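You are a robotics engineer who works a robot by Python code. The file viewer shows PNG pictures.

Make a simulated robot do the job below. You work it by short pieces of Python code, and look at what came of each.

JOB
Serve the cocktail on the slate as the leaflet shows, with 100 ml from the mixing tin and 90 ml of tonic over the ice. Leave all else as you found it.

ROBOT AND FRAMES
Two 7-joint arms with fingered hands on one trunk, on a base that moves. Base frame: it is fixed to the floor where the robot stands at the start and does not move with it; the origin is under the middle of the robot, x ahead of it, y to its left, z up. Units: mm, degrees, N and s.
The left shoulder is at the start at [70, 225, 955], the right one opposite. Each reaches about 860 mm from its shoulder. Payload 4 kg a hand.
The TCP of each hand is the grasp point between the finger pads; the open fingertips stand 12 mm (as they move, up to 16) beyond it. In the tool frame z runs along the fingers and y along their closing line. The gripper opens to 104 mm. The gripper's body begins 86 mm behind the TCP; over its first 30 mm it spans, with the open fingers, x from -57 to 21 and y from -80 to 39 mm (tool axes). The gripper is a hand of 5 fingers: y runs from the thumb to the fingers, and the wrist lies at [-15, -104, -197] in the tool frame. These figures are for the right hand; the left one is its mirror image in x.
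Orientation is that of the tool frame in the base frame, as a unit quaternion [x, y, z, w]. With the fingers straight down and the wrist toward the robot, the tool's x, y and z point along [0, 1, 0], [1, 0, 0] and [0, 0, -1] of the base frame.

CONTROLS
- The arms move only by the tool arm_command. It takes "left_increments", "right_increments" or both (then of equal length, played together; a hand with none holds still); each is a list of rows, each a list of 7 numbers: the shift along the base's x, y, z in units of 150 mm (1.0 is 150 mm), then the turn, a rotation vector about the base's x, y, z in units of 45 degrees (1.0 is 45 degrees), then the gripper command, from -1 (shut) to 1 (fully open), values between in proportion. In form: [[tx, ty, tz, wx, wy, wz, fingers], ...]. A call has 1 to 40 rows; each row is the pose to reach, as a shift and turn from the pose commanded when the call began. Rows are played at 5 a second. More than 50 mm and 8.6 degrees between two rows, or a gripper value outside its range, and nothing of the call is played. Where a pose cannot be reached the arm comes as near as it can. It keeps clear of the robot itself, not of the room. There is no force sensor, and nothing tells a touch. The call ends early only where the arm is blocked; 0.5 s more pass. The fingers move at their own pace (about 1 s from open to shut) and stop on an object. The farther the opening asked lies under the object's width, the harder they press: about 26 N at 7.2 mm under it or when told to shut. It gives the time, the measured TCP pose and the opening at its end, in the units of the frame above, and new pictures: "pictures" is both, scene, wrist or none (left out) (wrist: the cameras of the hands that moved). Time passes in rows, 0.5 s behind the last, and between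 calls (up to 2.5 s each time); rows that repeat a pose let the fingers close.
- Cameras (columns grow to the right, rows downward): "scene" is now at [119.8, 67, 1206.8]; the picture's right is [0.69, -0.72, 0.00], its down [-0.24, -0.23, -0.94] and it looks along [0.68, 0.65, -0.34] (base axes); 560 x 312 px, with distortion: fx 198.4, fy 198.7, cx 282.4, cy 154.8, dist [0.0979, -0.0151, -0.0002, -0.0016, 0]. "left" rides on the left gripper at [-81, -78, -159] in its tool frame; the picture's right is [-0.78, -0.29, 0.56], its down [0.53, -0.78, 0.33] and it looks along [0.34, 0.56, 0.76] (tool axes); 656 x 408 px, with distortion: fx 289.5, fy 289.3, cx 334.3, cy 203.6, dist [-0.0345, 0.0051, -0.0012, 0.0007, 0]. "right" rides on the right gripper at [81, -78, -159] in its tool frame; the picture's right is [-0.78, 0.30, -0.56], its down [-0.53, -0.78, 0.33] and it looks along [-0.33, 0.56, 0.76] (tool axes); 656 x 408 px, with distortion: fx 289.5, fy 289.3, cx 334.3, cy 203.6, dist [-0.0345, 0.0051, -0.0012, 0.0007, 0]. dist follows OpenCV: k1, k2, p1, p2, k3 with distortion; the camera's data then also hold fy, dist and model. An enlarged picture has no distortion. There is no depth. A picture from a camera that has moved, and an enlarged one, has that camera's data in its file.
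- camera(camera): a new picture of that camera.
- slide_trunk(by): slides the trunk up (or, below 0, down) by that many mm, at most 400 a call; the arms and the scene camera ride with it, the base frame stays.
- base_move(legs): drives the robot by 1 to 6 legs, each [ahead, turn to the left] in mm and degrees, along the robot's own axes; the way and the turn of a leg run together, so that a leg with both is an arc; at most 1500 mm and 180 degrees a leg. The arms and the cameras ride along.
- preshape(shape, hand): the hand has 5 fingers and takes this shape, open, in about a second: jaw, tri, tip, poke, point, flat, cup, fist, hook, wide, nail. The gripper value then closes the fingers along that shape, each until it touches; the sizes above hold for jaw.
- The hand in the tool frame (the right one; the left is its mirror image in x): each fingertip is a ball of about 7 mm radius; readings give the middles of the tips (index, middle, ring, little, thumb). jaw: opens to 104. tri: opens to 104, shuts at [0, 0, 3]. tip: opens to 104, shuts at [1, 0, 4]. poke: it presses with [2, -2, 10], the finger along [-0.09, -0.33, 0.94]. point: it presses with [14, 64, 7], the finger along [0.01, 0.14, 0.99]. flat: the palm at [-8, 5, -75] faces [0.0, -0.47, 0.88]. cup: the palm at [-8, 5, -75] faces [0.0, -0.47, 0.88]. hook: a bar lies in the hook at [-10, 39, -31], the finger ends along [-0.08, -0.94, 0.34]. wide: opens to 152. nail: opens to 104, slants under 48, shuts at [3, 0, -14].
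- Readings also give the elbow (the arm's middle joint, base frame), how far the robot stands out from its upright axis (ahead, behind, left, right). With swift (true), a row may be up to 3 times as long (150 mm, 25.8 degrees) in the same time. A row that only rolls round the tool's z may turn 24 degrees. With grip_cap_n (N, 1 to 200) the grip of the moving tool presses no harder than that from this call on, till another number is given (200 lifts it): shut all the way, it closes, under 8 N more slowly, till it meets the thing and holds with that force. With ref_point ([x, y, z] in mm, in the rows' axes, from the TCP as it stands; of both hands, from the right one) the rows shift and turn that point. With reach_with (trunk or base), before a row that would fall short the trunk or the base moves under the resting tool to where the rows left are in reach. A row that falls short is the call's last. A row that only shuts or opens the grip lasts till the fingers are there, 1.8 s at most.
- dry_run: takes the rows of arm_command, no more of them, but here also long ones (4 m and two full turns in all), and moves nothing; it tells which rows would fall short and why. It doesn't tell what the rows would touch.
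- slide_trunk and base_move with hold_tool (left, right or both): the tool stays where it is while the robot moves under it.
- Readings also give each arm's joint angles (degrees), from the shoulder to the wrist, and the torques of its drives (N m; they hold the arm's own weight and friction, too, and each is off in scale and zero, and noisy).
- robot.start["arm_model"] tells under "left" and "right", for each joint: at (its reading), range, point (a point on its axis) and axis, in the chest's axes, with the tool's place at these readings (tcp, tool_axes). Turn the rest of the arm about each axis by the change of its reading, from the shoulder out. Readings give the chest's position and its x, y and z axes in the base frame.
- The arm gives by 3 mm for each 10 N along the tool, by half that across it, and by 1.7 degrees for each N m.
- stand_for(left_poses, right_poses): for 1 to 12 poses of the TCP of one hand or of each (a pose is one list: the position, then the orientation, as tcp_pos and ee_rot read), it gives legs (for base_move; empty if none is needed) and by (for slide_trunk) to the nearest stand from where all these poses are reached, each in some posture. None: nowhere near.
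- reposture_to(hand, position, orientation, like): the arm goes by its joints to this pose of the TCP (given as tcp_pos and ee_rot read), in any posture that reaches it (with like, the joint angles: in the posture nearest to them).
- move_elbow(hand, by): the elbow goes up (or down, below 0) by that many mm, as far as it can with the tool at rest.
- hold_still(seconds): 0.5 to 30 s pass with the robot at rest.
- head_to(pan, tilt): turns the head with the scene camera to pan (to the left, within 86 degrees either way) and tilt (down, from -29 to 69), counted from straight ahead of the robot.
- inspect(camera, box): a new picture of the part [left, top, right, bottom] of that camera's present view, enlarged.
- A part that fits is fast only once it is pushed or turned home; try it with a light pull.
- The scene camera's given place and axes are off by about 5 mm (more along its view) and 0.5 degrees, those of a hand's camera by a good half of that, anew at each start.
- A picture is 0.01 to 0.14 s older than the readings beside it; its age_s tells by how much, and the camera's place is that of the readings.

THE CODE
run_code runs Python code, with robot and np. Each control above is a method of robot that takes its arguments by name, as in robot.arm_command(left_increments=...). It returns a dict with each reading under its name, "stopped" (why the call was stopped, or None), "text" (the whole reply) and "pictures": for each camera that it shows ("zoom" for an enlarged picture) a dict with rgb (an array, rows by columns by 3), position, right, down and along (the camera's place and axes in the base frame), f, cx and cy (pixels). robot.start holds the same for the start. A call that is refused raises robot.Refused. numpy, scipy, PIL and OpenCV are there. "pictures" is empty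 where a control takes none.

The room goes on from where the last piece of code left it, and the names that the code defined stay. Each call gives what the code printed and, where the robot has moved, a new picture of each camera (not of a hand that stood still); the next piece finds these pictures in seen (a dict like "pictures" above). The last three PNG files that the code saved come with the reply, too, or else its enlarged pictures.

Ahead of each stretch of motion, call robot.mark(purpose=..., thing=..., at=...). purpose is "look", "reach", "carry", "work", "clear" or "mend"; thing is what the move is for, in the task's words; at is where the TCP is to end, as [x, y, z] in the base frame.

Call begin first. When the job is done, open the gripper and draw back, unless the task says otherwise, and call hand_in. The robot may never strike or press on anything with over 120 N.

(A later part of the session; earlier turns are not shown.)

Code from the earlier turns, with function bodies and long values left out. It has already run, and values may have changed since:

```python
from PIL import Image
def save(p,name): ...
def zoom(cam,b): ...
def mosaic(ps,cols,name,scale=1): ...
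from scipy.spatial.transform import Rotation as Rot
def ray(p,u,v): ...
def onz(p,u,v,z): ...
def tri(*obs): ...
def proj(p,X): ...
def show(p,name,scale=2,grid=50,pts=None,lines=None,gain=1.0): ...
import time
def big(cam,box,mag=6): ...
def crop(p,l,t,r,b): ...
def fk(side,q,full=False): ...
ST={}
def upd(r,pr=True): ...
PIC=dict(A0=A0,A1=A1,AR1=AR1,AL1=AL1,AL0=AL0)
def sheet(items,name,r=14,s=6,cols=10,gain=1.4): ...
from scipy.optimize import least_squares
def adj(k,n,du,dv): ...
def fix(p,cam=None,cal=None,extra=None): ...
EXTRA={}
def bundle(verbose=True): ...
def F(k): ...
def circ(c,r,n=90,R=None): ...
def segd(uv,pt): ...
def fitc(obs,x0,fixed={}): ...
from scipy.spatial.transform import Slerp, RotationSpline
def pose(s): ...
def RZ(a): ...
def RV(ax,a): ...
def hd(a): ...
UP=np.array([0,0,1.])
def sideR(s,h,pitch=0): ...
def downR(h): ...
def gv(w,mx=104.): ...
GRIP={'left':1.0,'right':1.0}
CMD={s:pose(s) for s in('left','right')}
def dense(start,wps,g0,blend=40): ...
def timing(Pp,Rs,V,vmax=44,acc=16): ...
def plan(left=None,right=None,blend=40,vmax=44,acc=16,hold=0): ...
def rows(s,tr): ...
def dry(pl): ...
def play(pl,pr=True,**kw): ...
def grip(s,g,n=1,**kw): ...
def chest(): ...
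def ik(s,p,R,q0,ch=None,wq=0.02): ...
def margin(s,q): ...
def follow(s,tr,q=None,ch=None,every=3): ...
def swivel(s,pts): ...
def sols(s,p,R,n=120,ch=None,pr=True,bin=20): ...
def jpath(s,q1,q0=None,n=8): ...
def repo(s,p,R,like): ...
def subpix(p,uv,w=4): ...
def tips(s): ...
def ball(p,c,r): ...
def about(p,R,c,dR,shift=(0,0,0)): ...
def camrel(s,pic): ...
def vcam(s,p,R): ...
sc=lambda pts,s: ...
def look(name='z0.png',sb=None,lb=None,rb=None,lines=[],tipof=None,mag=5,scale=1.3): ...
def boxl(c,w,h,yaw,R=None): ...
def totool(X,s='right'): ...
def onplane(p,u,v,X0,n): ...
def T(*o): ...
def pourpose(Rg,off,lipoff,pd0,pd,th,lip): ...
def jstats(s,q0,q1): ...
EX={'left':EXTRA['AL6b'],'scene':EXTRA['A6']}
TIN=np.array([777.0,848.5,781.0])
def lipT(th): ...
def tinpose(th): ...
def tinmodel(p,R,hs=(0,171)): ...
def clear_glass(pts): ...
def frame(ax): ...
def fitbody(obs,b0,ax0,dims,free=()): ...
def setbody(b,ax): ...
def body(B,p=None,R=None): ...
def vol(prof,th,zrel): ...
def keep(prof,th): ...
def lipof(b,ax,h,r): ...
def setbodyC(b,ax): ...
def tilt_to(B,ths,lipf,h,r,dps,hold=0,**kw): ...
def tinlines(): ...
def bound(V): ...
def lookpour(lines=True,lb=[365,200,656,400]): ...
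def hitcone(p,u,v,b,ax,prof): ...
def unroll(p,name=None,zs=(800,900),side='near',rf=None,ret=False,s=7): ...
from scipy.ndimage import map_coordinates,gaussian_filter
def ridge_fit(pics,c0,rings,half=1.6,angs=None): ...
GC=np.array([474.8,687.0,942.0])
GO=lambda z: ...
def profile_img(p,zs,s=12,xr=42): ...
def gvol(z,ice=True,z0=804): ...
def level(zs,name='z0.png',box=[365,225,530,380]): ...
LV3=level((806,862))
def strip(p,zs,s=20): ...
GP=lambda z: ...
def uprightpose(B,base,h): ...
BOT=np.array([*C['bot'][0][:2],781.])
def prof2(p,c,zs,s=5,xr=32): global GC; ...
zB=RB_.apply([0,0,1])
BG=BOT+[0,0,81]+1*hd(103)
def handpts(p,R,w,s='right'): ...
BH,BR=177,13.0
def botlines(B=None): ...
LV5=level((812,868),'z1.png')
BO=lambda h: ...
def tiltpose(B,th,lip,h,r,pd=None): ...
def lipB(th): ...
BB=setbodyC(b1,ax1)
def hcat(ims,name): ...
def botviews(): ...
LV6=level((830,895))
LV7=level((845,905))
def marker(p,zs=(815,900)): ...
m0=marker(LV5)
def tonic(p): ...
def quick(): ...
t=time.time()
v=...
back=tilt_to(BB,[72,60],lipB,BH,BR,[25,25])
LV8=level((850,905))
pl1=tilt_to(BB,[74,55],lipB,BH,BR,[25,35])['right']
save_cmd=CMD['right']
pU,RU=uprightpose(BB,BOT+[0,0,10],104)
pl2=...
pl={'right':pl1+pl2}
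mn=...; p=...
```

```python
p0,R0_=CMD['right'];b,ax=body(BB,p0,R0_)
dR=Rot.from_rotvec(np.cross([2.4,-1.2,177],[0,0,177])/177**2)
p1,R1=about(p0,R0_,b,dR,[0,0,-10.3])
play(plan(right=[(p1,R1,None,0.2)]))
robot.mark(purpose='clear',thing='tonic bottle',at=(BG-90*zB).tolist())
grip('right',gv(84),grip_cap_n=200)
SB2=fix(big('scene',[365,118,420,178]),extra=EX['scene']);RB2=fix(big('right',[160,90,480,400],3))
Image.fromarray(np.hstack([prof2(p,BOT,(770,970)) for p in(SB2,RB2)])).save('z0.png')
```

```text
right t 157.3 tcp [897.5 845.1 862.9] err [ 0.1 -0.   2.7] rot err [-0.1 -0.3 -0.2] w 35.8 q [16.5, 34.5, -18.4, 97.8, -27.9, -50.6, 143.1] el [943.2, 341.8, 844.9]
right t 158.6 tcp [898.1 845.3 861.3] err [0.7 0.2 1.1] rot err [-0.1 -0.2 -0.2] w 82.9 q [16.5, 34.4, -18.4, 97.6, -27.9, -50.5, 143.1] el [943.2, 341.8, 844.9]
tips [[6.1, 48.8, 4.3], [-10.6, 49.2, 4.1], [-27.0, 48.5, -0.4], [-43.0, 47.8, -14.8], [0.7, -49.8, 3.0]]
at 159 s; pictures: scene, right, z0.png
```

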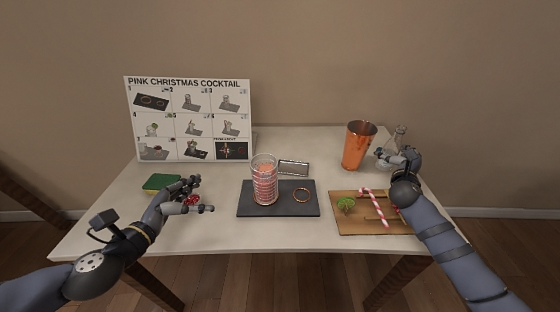

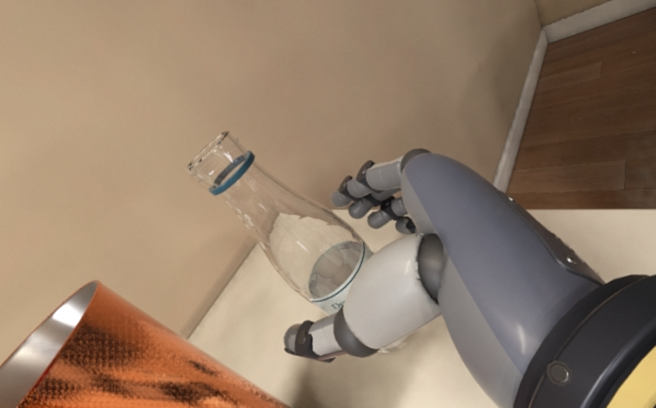

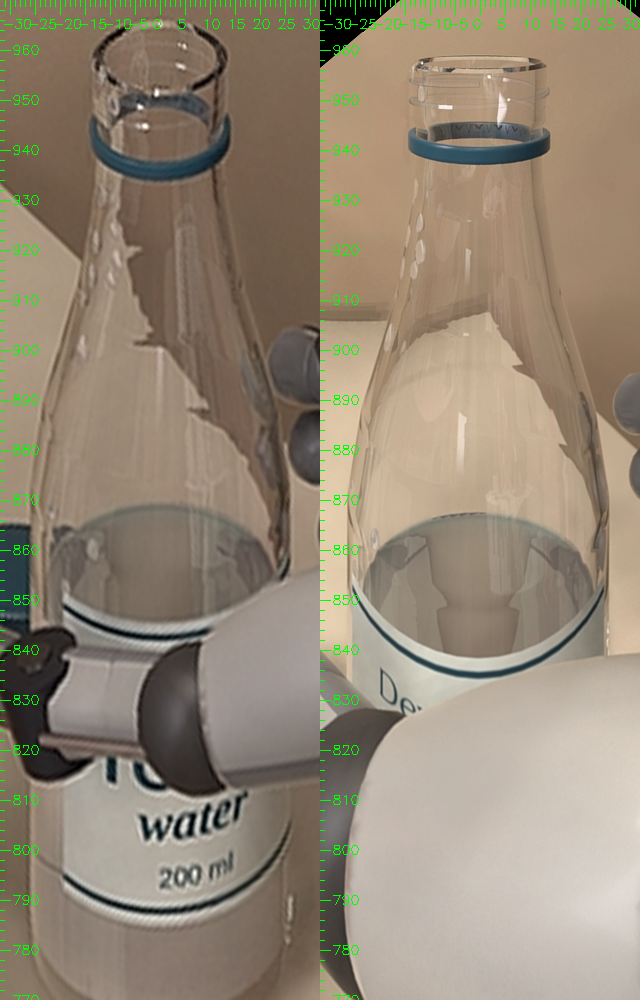

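```python
UH=2.3 # slate heading
LIME=np.array([712.9,647.5,822.6]);RL_=downR(94.3)
p0,R0_=CMD['right'];z0=R0_.apply([0,0,1])
LPRE=LIME+[-2.5,0,72]
pl=plan(right=[(p0-75*z0+[0,0,5],None,None,0.8),((815,700,925),Slerp([0,1],Rot.concatenate([R0_,RL_]))(0.45),gv(60)),(LPRE+[0,0,10],RL_,gv(40)),(LPRE,RL_,gv(40))],blend=30);dry(pl)
q=follow('right',pl['right'],every=3)
for nm,p,R in [('lime',LIME+[0,0,20],RL_),('lime set',GC+37.3*hd(UH)+[0,0,22],downR(92.3)),('pick200',(861,673,805),downR(204)),('pickset200',GC+[-4,14,8],downR(202)),('pick160',(863,644,805),downR(169)),('pickset160',GC+[-4,-14,8],downR(167)),('cane4',(809,650,809),downR(4)),('hand',(560,560,1020),sideR('right',180))]:
    o=sols('right',np.array(p,float),R,n=50,pr=False,bin=15);o={k:v for k,v in o.items() if k[0]==0}
    print(nm,[(k[1]*15,round(margin('right',v[0]))) for k,v in sorted(o.items())], max(o.values(),key=lambda v:margin('right',v[0]))[0] if o else None)
```

```text
{'right': 18} every row is in reach
right fingertips at the last pose, as now bent (base frame): [[701.0, 696.0, 891.0], [718.0, 697.0, 891.0], [734.0, 699.0, 895.0], [750.0, 699.0, 910.0], [714.0, 598.0, 892.0]]
0 [899.8 835.3 863.7] [ 14.7  35.7 -17.6 100.2 -27.1 -51.  143.1] e 0.0 el [951.5 332.5 845.9] wr [846.3 620.4 895.6]
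3 [895.7 760.7 892.7] [  3.   48.6 -13.4 118.9 -17.3 -56.8 137.8] e 0.0 el [1010.1  277.7  883.3] wr [859.7 544.2 936.1]
6 [845.7 723.  912.7] [  7.3  63.  -18.8 129.9   1.  -61.2 121.2] e 0.0 el [1056.5  286.9  951.9] wr [849.4 514.5 993.4]
9 [798.4 691.6 921.8] [ 22.3  67.3 -27.6 135.3  21.  -68.1  98.5] e 0.0 el [1065.3  316.6  984.6] wr [ 827.6  507.2 1044.9]
12 [755.4 670.1 913.4] [ 38.6  60.2 -37.1 134.4  35.6 -81.   75. ] e 0.0 el [1043.   369.4  977.1] wr [ 791.7  522.2 1077.1]
15 [717.7 651.1 905.3] [ 50.7  50.2 -45.5 131.   43.4 -94.9  60.1] e 0.0 el [1005.1  427.6  973.5] wr [ 744.1  540.8 1098. ]
17 [710.4 647.5 894.6] [ 51.4  48.3 -47.8 130.   43.4 -96.2  57.9] e 0.0 el [997.3 435.1 970.5] wr [ 733.3  544.5 1091.8]
lime [(-30, 1), (-15, 7), (0, 6), (15, 8), (30, 10), (45, 15), (60, 15), (75, 15), (105, 15), (120, 15), (135, 1)] [ 112.3   49.5 -129.7  128.7   45.5  -58.8   93.1]
lime set [(60, 9), (75, 16), (90, 26), (105, 32), (135, 20), (150, 9), (165, 5)] [105.1  17.8 -96.4 104.9  66.3 -82.9  89.2]
pick200 [(45, 2), (60, 12), (105, 33), (120, 24)] [  83.3   57.8  -98.2   74.7  127.5  -81.6 -102.6]
pickset200 [(15, 5), (30, 7), (45, 21), (60, 30), (75, 35), (90, 35), (105, 27)] [ 91.3  12.3 -84.   67.  119.6 -75.5 -57.9]
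pick160 [(-105, 6), (30, 11), (45, 15), (60, 35), (75, 43), (90, 48), (105, 43), (165, 5)] [ 49.3  71.5 -57.1  95.8 110.5 -66.2 -64.5]
pickset160 [(15, 10), (30, 11), (45, 27), (60, 38), (75, 45), (90, 46), (105, 40), (120, 35), (135, 3), (150, 0)] [ 95.2  22.7 -89.3  93.5  98.1 -55.5  -5.2]
cane4 [(-30, 2), (-15, 4), (90, 4), (105, 8)] [  89.8   43.7 -107.4  108.8   67.9 -106.8  153.8]
hand [(-30, 0), (0, 0), (15, 0), (30, 0), (45, 0), (60, 0), (75, 0), (90, 0), (120, 0), (135, 0)] [  6.8  40.6 -22.1 143.7  42.6 -32.1  95.6]
at 159 s; pictures: scene
```

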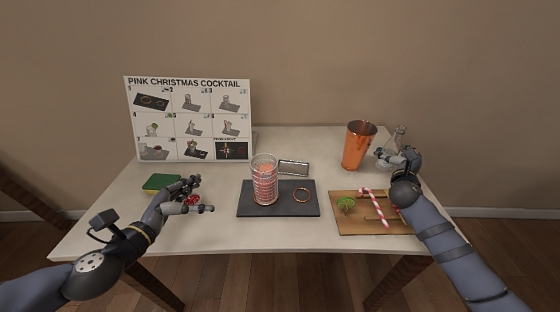

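```python
robot.mark(purpose='reach',thing='lime wheel',at=(LIME+[-2.5,0,19]).tolist())
play(pl)
upd(robot.preshape(shape='tri',hand='right'),False);GRIP['right']=1.0;print(ST['right_fingertips'],ST['right_gripper_width'])
def limelines(c,h=4.3,R=27.5,t=7):
    M=np.stack([hd(h),UP,hd(h-90)],1);return [circ(np.array(c)+s*t/2*hd(h+90),R,60,M) for s in(-1,1)]
V27=look(rb=[150,180,420,408],sb=[320,150,420,235],lines=limelines(LIME),mag=4)
```

```text
right t 163.1 tcp [710.  647.1 896.3] err [-0.4 -0.4  1.7] rot err [ 0.1  0.  -0.1] w 41.6 q [50.8, 47.9, -47.0, 129.9, 43.1, -96.7, 57.5] el [997.9, 436.5, 969.3]
[[8.6, 58.3, 2.5], [-9.6, 58.8, 3.8], [-24.7, -8.2, -50.3], [-36.8, -7.2, -57.7], [0.1, -59.1, 2.6]] 94.9
scene shown x 1.75
right shown x 0.75
at 166 s; pictures: scene, right, z0.png, z2.png
```

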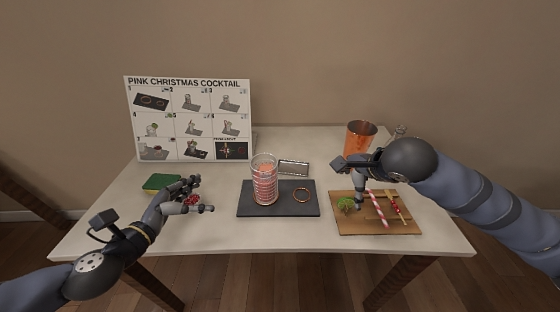

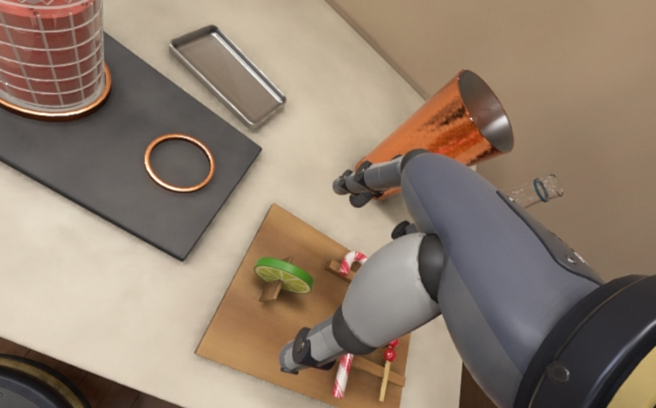

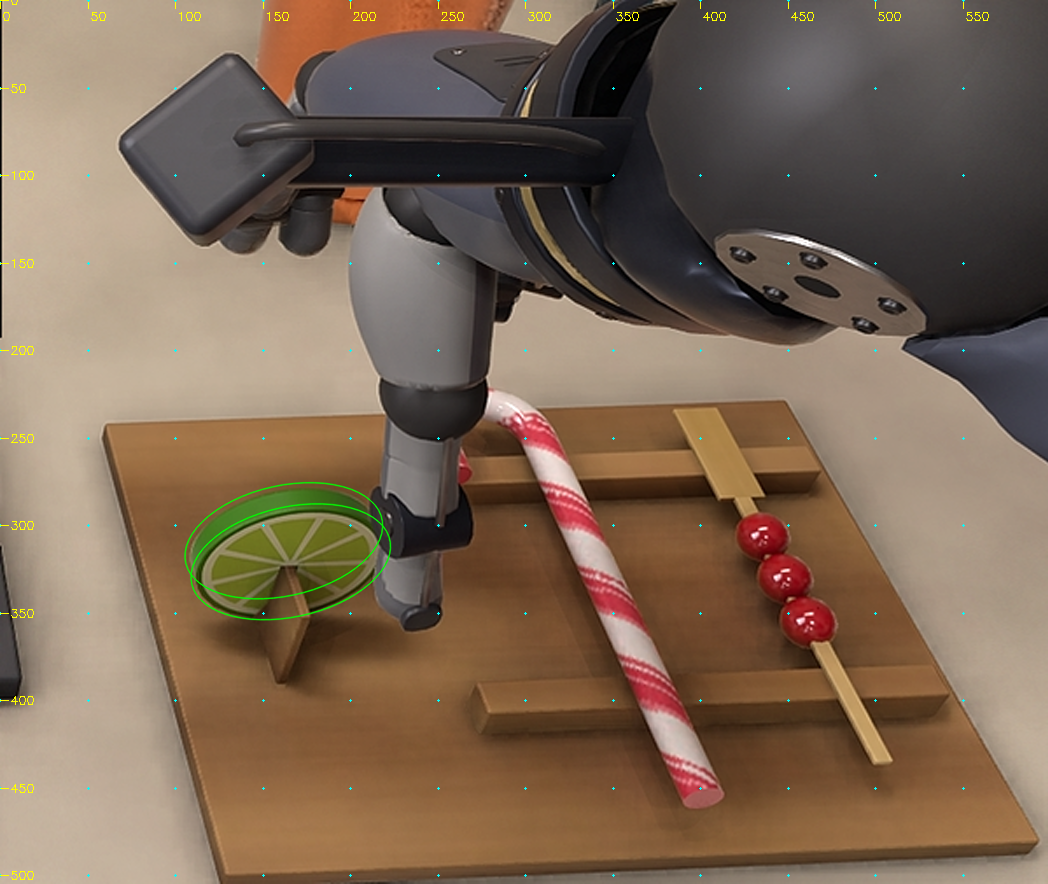

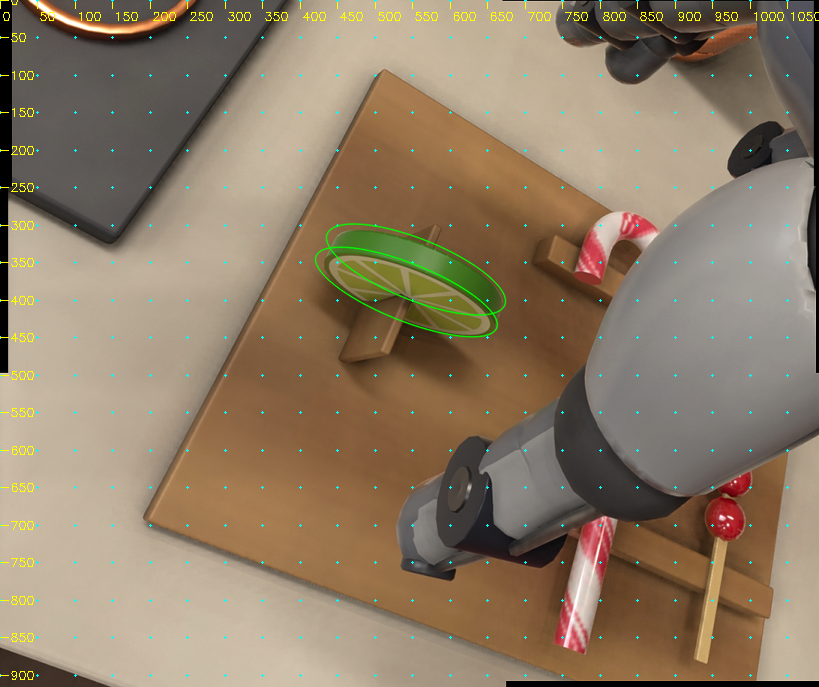

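```python
LIME=np.array([713.1,647.3,822.3])
pl=plan(right=[(LIME+[0,0,45],RL_,gv(36),0.4),(LIME+[0,0,19],RL_,gv(26),0.3)],blend=10);play(pl)
grip('right',-1,grip_cap_n=10)
V28=look(rb=[250,190,400,330],sb=[320,170,380,225],lines=limelines(LIME,R=25.7),mag=5,tipof='right')
```

```text
right t 169.9 tcp [711.5 646.3 841.4] err [-1.6 -1.   0.1] rot err [ 0.   0.  -0.1] w 29.3 q [44.4, 49.8, -51.1, 128.7, 35.9, -88.9, 58.5] el [1002.6, 413.2, 953.0]
right t 171.8 tcp [711.2 646.2 841.9] err [-1.9 -1.1  0.6] rot err [ 0.   0.  -0.1] w 1.6 q [44.4, 49.8, -51.1, 128.7, 36.0, -89.0, 58.5] el [1002.6, 413.2, 953.0]
tips [[10.3, 5.7, 5.1], [-8.6, 8.3, 4.5], [-24.7, -7.0, -61.4], [-36.3, -7.9, -67.8], [-0.2, -9.3, 3.4]]
scene shown x 2.0
right shown x 1.25
at 172 s; pictures: scene, right, z0.png, z2.png
```

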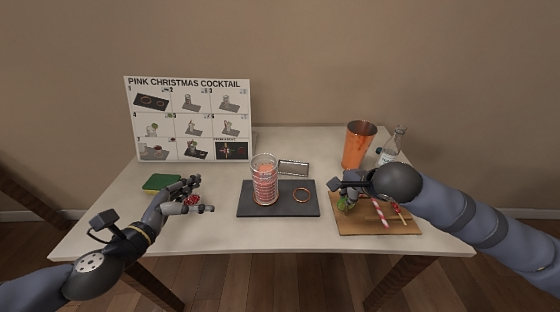

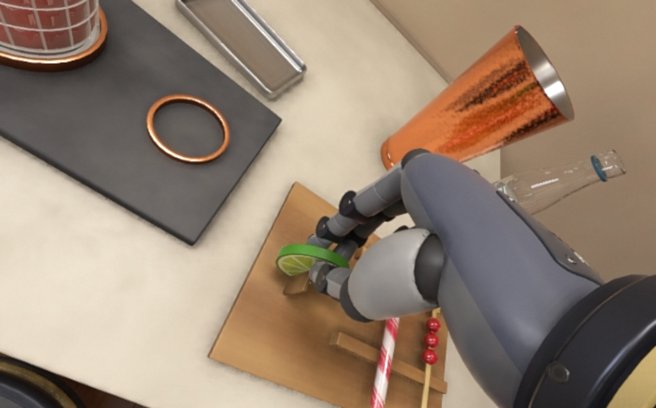

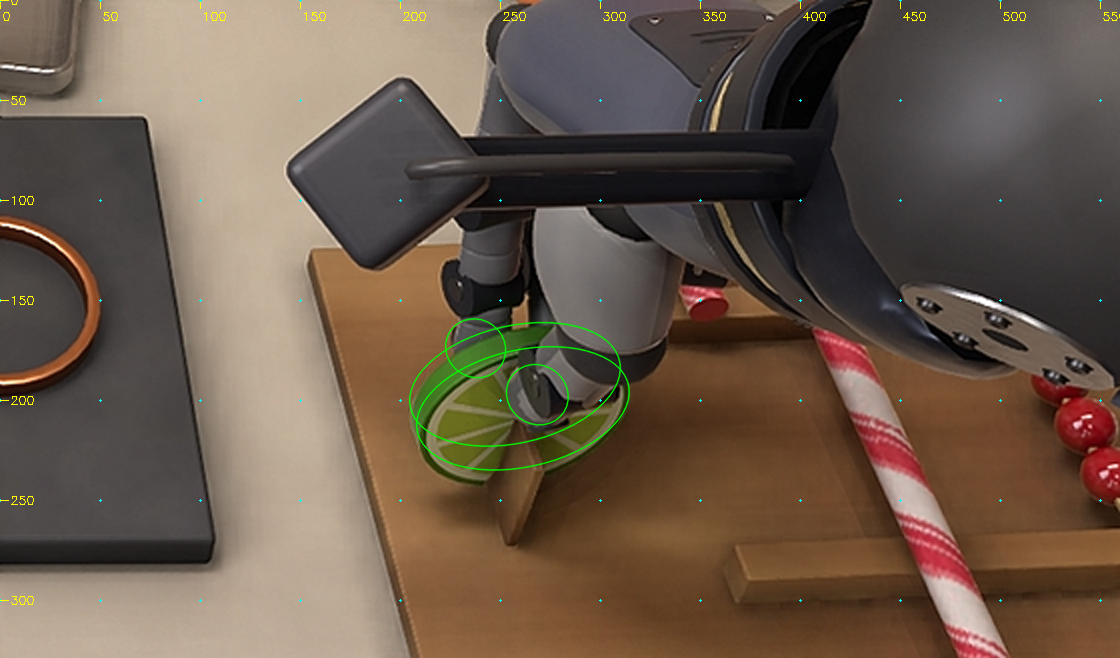

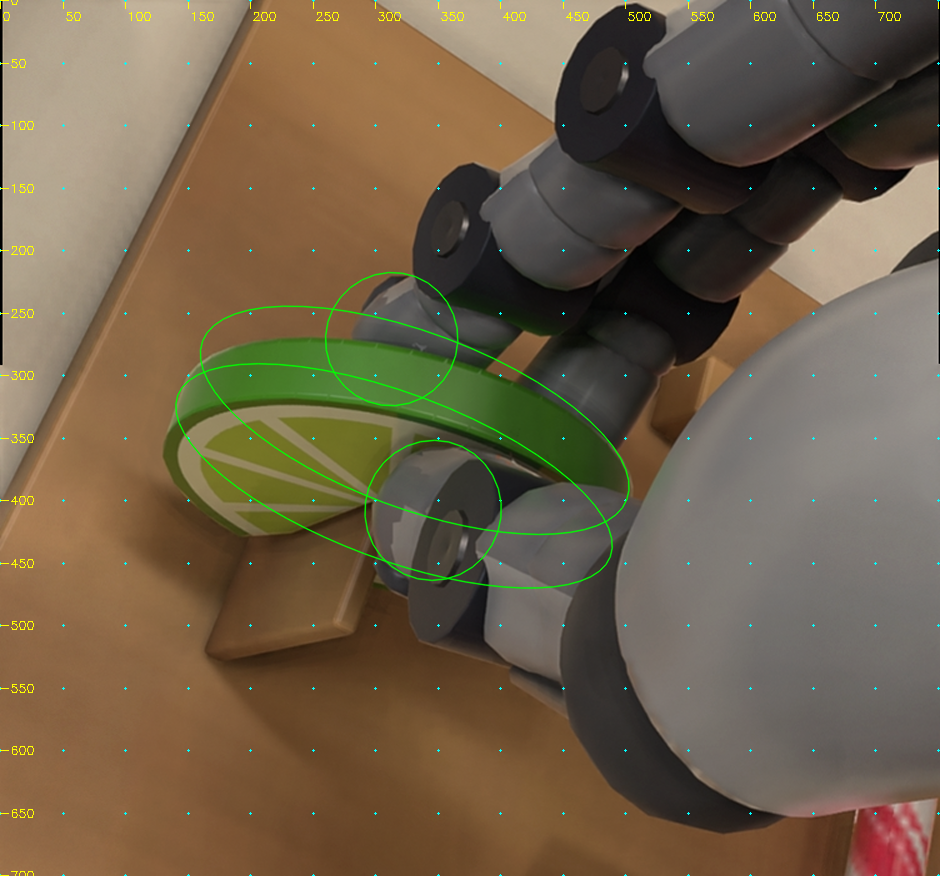

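```python
SEAT=np.array([*(GC[:2]+37.2*hd(UH)[:2]),943.5])
robot.mark(purpose='carry',thing='lime wheel',at=(SEAT+[0,0,19]).tolist())
p0,R0_=CMD['right']
pl=plan(right=[(p0+[0,0,50],None,None,0.35),((600,672,995),downR(88),None,0.9),(SEAT+[1,3,62],downR(85),None,0.7),(SEAT+[1,3,54],None,None,0.4)],blend=18);dry(pl)
play(pl);print(ST['right_fingertips'])
RIM=circ(GC,37.3)
V29=look(rb=[200,190,400,370],sb=[250,125,305,175],lb=[490,230,610,340],lines=[RIM],mag=5)
```

```text
{'right': 12} every row is in reach
right fingertips at the last pose, as now bent (base frame): [[504.0, 699.0, 993.0], [523.0, 699.0, 994.0], [537.0, 683.0, 1059.0], [548.0, 681.0, 1065.0], [512.0, 682.0, 995.0]]
right t 174.6 tcp [512.8 691.1 997.9] err [-0.2 -0.4  0.4] rot err [-0.3 -0.1  0.2] w 0.0 q [93.1, 14.7, -78.3, 101.5, 57.9, -102.0, 86.4] el [823.3, 564.9, 1131.7]
[[10.1, 5.1, 3.9], [-8.6, 8.3, 4.5], [-24.1, -4.6, -65.8], [-37.7, -5.3, -70.5], [-0.2, -9.3, 3.4]]
scene shown x 2.0
left shown x 1.5
right shown x 0.75
at 175 s; pictures: scene, right, z0.png, z1.png, z2.png
```

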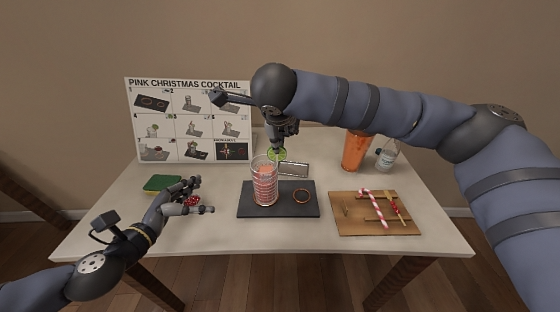

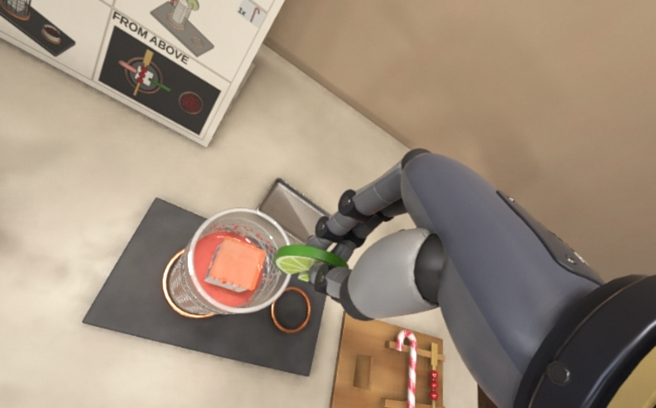

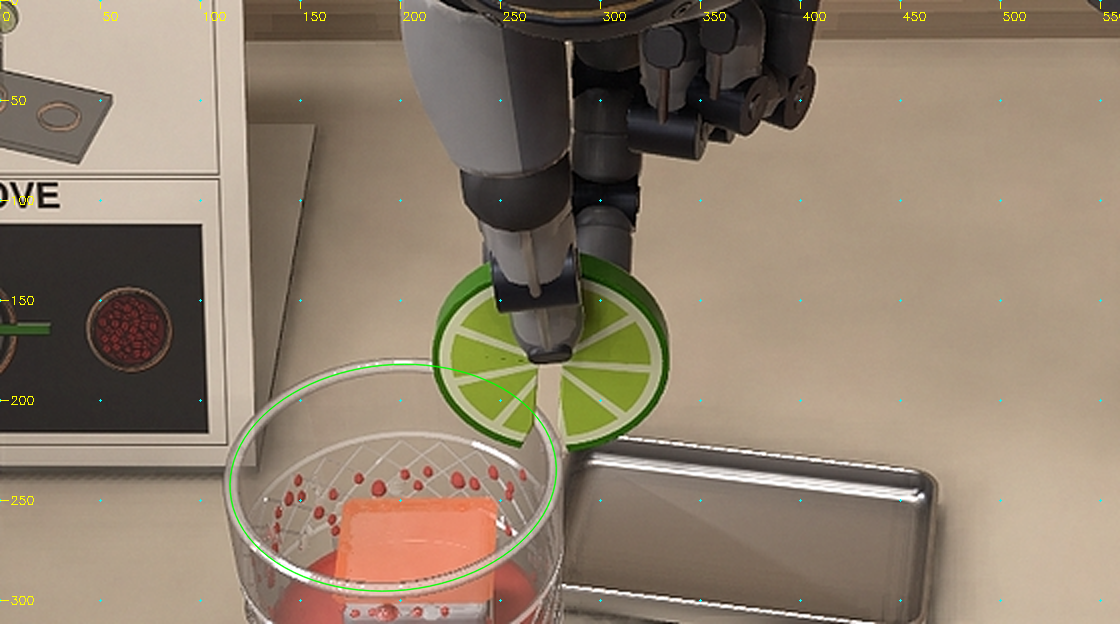

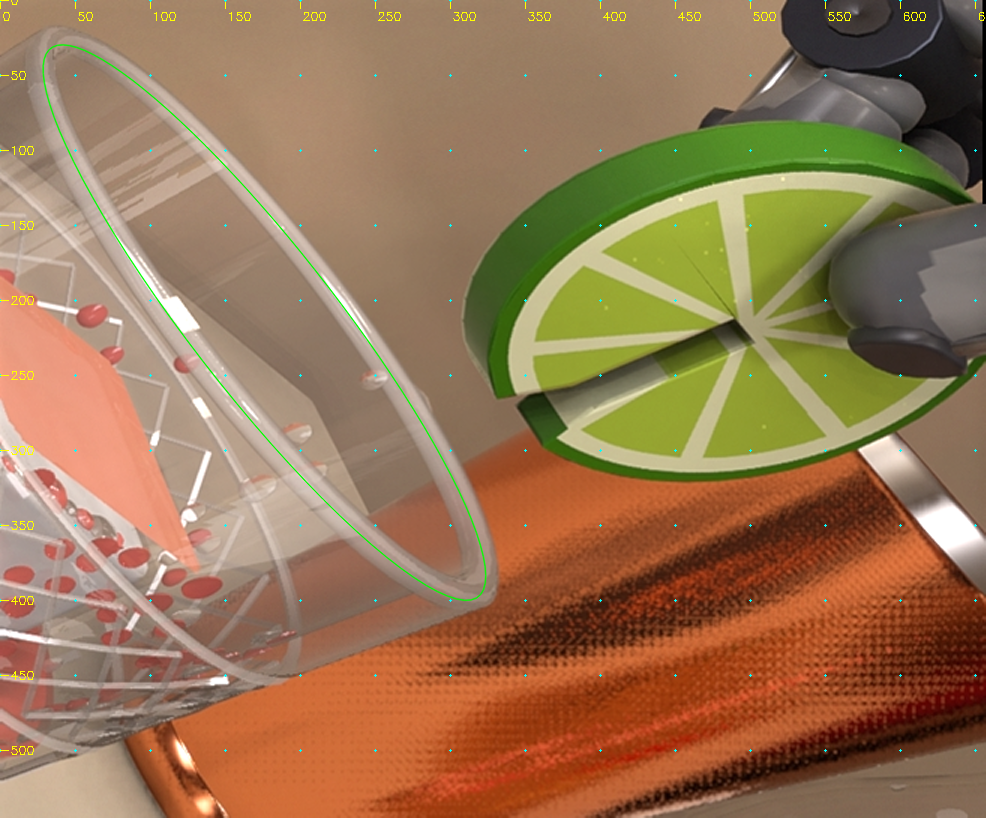

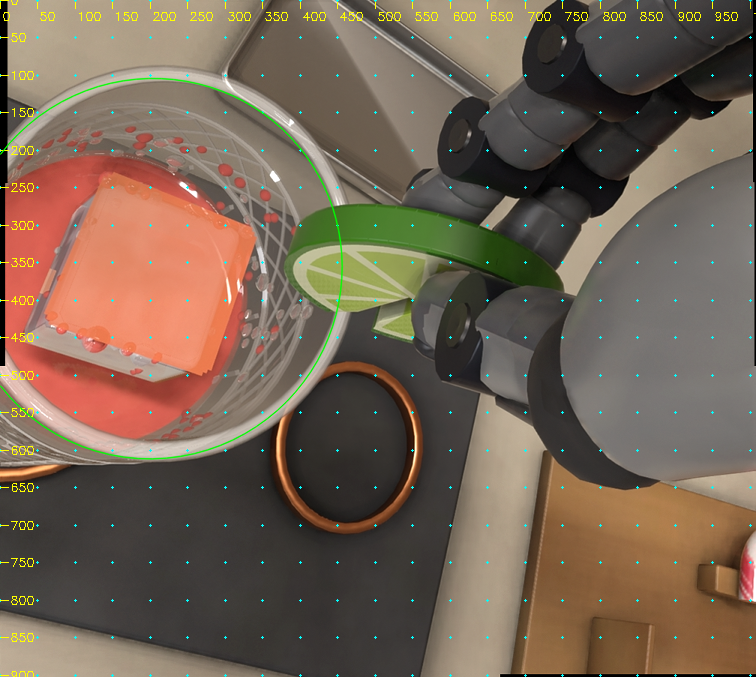

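```python
s_,l_,r_=V29['scene'],V29['left'],V29['right']
SL={}
for n,a,b in [('TL',(538,365),(733,319)),('TR',(560,364),(753,343)),('BL',(523,447),(497,398)),('BR',(569,452),(545,445))]:
    SL[n],e=T((s_,a,2),(l_,b,1.5));print(n,SL[n],e)
PIC['s29']=s_;PIC['l29']=l_;EXTRA['s29']=EX['scene'];EXTRA['l29']=EX['left']
rim29=fitc({'s29':sc([(228,482),(300,385),(400,362),(500,385),(560,465),(500,560),(380,591),(270,560)],2),'l29':sc([(55,38),(45,90),(120,240),(180,315),(300,470),(400,570),(470,596),(486,560),(410,400),(300,245),(180,110)],1.5)},[*GC,37.3]);print(rim29)
obs=[(s_,'f',sc([(436,362),(460,417),(500,441),(610,441),(650,408),(669,360),(650,310),(610,283),(460,310)],2)),(l_,'f',sc([(491,360),(530,275),(630,200),(790,163),(900,175),(600,470),(700,481),(850,452),(940,402)],1.5))]
def fitdisc(obs,c0,n0,r):
    def fr(n): n=n/np.linalg.norm(n);a=np.cross(UP,n);a/=np.linalg.norm(a);return np.stack([a,np.cross(n,a),n],1)
    def res(x):
        M=fr(n0+fr(n0)@[x[3]/30,x[4]/30,0]);o=[]
        for p,k,pts in obs:
            uv=proj(p,circ(c0+x[:3],r+x[5],180,M));o+=[segd(uv,np.array(t,float))*np.linalg.norm(c0-p['position'])/p['f'] for t in pts]
        return np.array(o+list(x*1e-3))
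    s=least_squares(res,np.zeros(6),loss='soft_l1',f_scale=0.5);x=s.x;n=n0+fr(n0)@[x[3]/30,x[4]/30,0];n/=np.linalg.norm(n)
    print('rms',np.sqrt(np.mean(s.fun**2)).round(2),'r',round(r+x[5],1));return c0+x[:3],n
cF,nF=fitdisc(obs,(SL['TL']+SL['TR'])/2,hd(-90),25.7);print(cF,nF*100,np.degrees(np.arctan2(nF[1],nF[0]))+90)
mosaic([show(s_,None,1.5,0,lines=limelines(cF-3.5*nF,np.degrees(np.arctan2(nF[1],nF[0]))+90,25.5)+[circ(rim29[0][:3],rim29[0][3])],gain=1.3)[:460,:650],show(l_,None,1,0,lines=limelines(cF-3.5*nF,np.degrees(np.arctan2(nF[1],nF[0]))+90,25.5)+[circ(rim29[0][:3],rim29[0][3])],gain=1.3)[:460,:650]],2,'z0.png',1.3)
```

```text
TL [508.8 685.3 977.6] [0.5, 0.5]
TR [513.7 685.7 977.4] [0.2, 0.2]
BL [504.9 685.5 952.5] [0.4, 0.4]
BR [515.2 685.1 952. ] [0.6, 0.6]
(array([474.6, 687.5, 942.3,  37.7]), 1.65)
rms 0.45 r 25.6
[511.8 686.3 977.4] [  0.6 -99.9   4.4] 0.3448683247139286
at 175 s; pictures: z0.png
```

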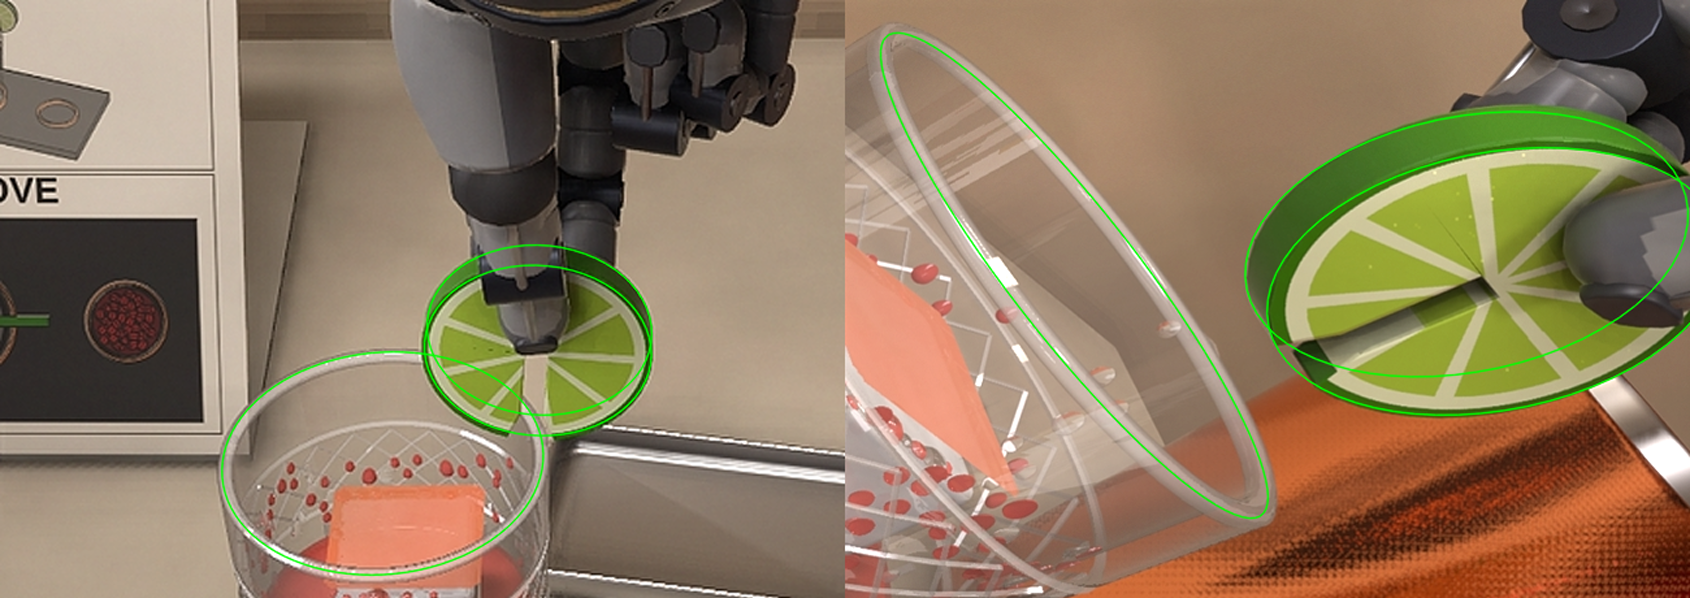

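```python
p0,R0_=CMD['right'];c=np.array([511.25,689.0,977.5])
dR=RZ(2)*RV([0,1,0],-1.2)
p1,R1=about(p0,R0_,c,dR,[0.6,0,-6]);p2=p1+[-0.0,0,-28.3]
play(plan(right=[(p1,R1,None,0.15),(p2,R1,None,0.17)],blend=3))
V30=look(rb=[200,190,400,370],sb=[250,135,305,185],lb=[460,240,580,350],lines=[RIM],mag=5)
```

```text
right t 176.2 tcp [513.8 691.1 963.8] err [ 0.7 -0.4  0.6] rot err [0.2 0.3 0. ] w 0.6 q [90.3, 15.6, -81.6, 103.3, 54.5, -98.9, 86.7] el [826.0, 563.9, 1117.1]
scene shown x 2.0
left shown x 1.5
right shown x 0.75
at 176 s; pictures: scene, right, z0.png, z1.png, z2.png
```

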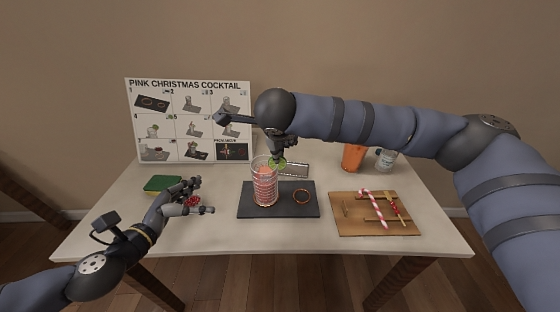

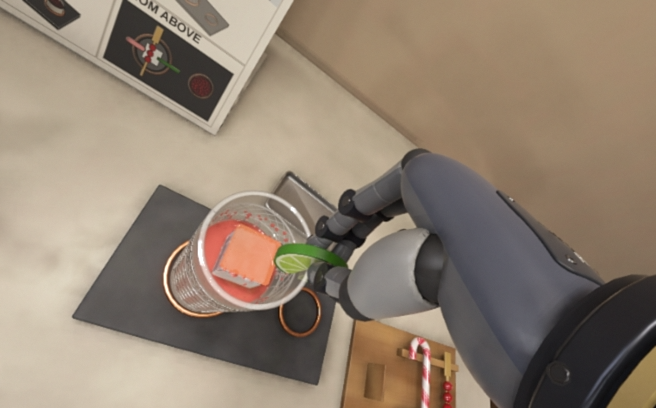

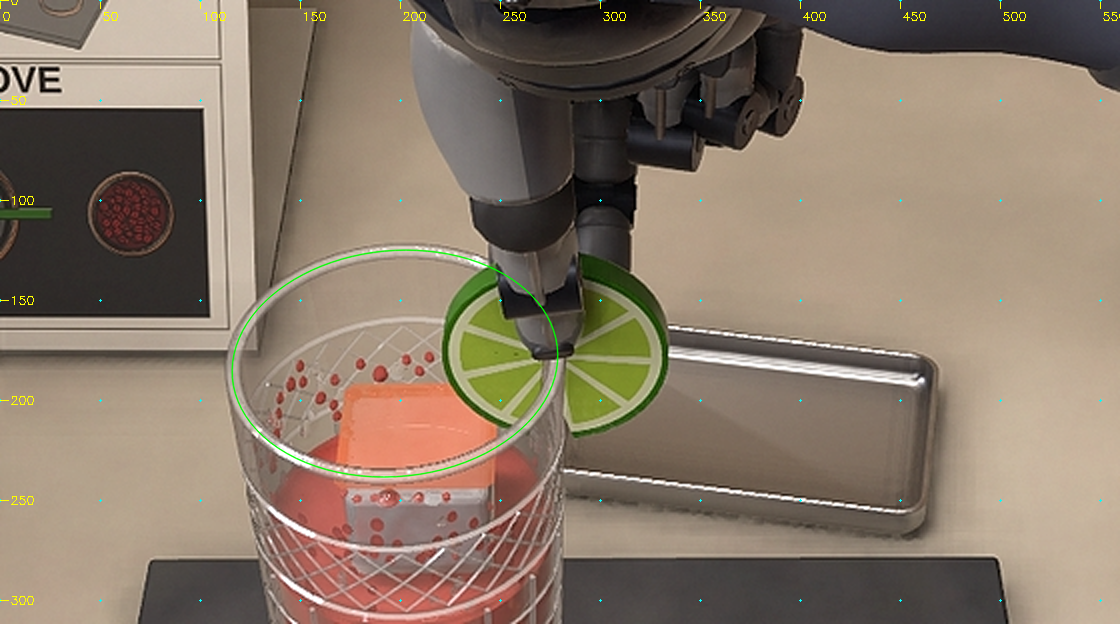

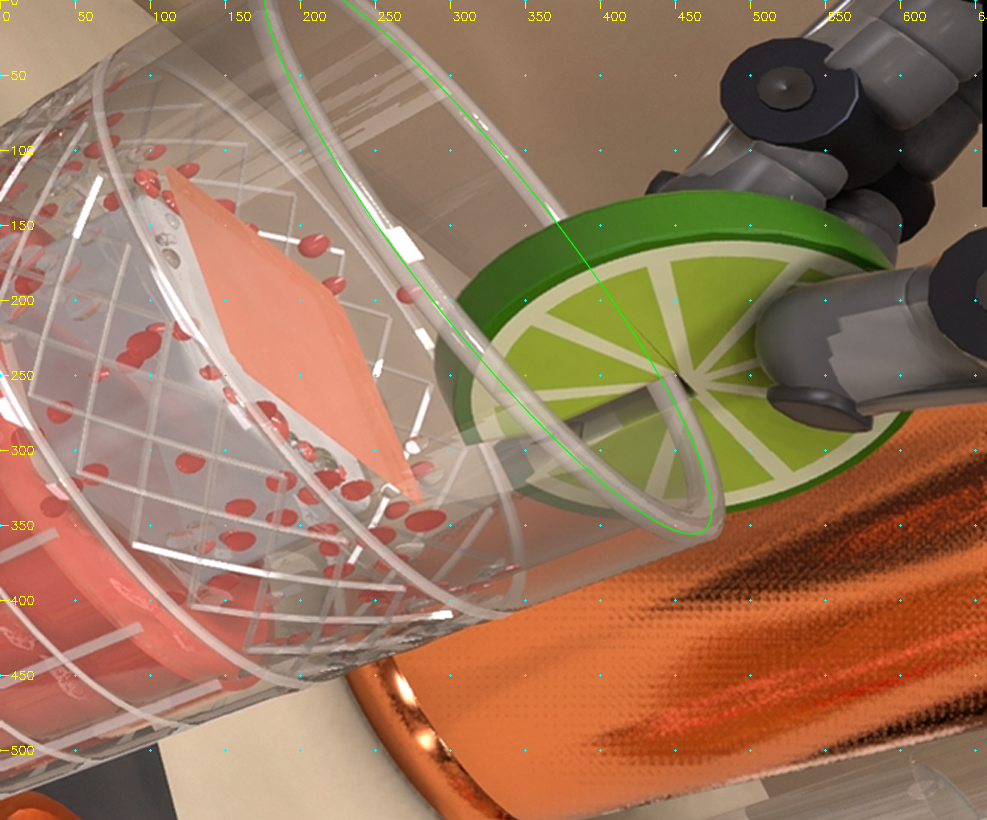

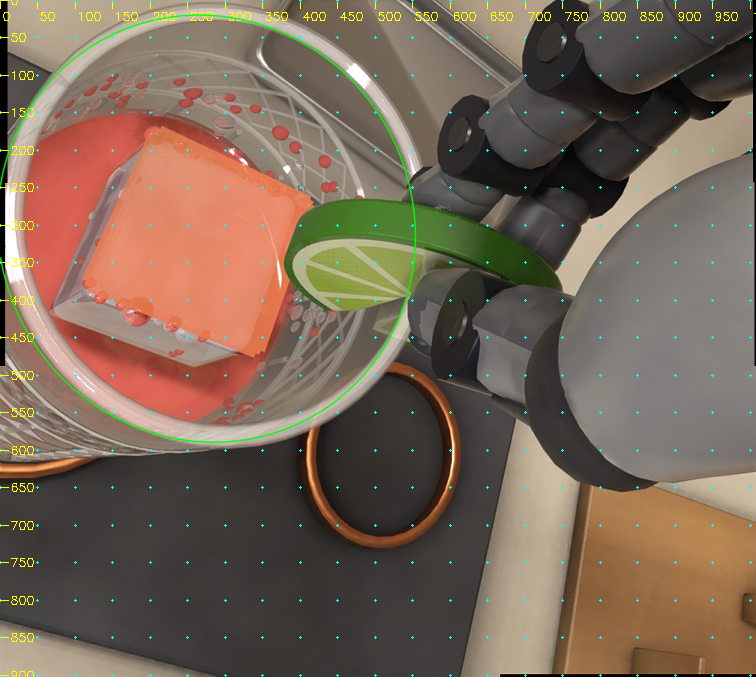

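```python
robot.mark(purpose='clear',thing='lime wheel',at=(SEAT+[0,0,70]).tolist())
grip('right',gv(30),grip_cap_n=200)
V31=look(sb=[250,135,305,185],lb=[460,240,580,350],lines=[RIM],mag=5)
def leanR(h,lean):  # top-down, y along h, leaning about y so that the fingers point away from the robot
    R=downR(h);y=hd(h);sg=1 if RV(y,10).apply(-UP)[1]>0 else -1;return RV(y,sg*lean)*R
c0,M0=chest()
for dz in(0,100):
  for nm,p,R in [('pick24',(861,673,805),leanR(24,0)),('pickset24',GC+[-4,14,8],leanR(22,0)),('pick24l',(861,673,805),leanR(24,20)),('pickset24l',GC+[-4,14,8],leanR(22,20)),('cane4',(809,650,809),leanR(4,0)),('cane4l',(809,650,809),leanR(4,20))]:
    o=sols('right',np.array(p,float),R,n=50,pr=False,bin=15,ch=(c0+[0,0,dz],M0));o={k:v for k,v in o.items() if k[0]==0}
    print(dz,nm,[(k[1]*15,round(margin('right',v[0]))) for k,v in sorted(o.items())], max(o.values(),key=lambda v:margin('right',v[0]))[0] if o else None)
```

```text
right t 177.8 tcp [513.9 691.  964. ] err [ 0.8 -0.5  0.8] rot err [0.2 0.3 0. ] w 27.2 q [90.4, 15.6, -81.6, 103.3, 54.5, -98.9, 86.6] el [826.0, 563.9, 1117.1]
tips [[9.8, 22.0, 5.4], [-8.0, 22.3, 3.7], [-25.1, -6.2, -55.8], [-35.8, -9.0, -61.6], [0.4, -23.2, 3.4]]
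scene shown x 2.0
left shown x 1.5
0 pick24 [(-30, 5), (-15, 12), (0, 8), (75, 5), (90, 10), (105, 25)] [  98.    51.9 -120.4  111.7   56.9  -90.3  133.4]
0 pickset24 [(105, 4), (120, 10), (135, 7)] [ 109.4  -13.5 -111.3   63.7   95.4 -105.4  139.5]
0 pick24l [(-30, 2), (-15, 10), (30, 12), (45, 12), (60, 16), (75, 21), (90, 21), (105, 21), (135, 4)] [  88.9   63.4 -114.1  122.8   35.6  -84.3  146.2]
0 pickset24l [(90, 0), (105, 9), (120, 10), (135, 9)] [ 106.9   -5.8 -105.2   84.    78.  -103.3  161.9]
0 cane4 [(-30, 2), (-15, 4), (90, 4), (105, 14)] [  96.1   41.2 -117.   108.5   71.8 -100.7  156.3]
0 cane4l [(-30, 2), (-15, 11), (0, 5), (90, 5)] [  10.9  -11.1   -2.2  121.4  -49.5 -104.1   71.8]
100 pick24 [(-30, 6), (-15, 16), (15, 16), (30, 10), (75, 16), (90, 22), (105, 26)] [  73.8   50.2 -106.8  102.7   42.7  -88.5  133.1]
100 pickset24 [(90, 3), (105, 9), (120, 9)] [  93.   -12.7 -107.2   62.9   79.2 -105.6  143.3]
100 pick24l [(-30, 6), (-15, 10), (15, 31), (60, 28), (75, 30), (90, 30), (120, 12)] [  0.5  15.2  -3.7 112.4 -15.7 -84.2  79.7]
100 pickset24l [(90, 7), (105, 8), (135, 2)] [  89.1   -5.5 -103.3   82.2   60.8 -105.6  163.6]
100 cane4 [(-30, 2), (-15, 10), (0, 5), (75, 5), (90, 10), (105, 14), (120, 12)] [  73.8   40.3 -105.4   99.8   55.8 -100.6  154.4]
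100 cane4l [(-30, 2), (-15, 16), (0, 18), (15, 14), (30, 6), (45, 4), (90, 8), (120, 1)] [  2.2  -4.5  -5.1 111.2 -42.2 -93.7  88.6]
at 178 s; pictures: scene, right, z0.png, z1.png
```

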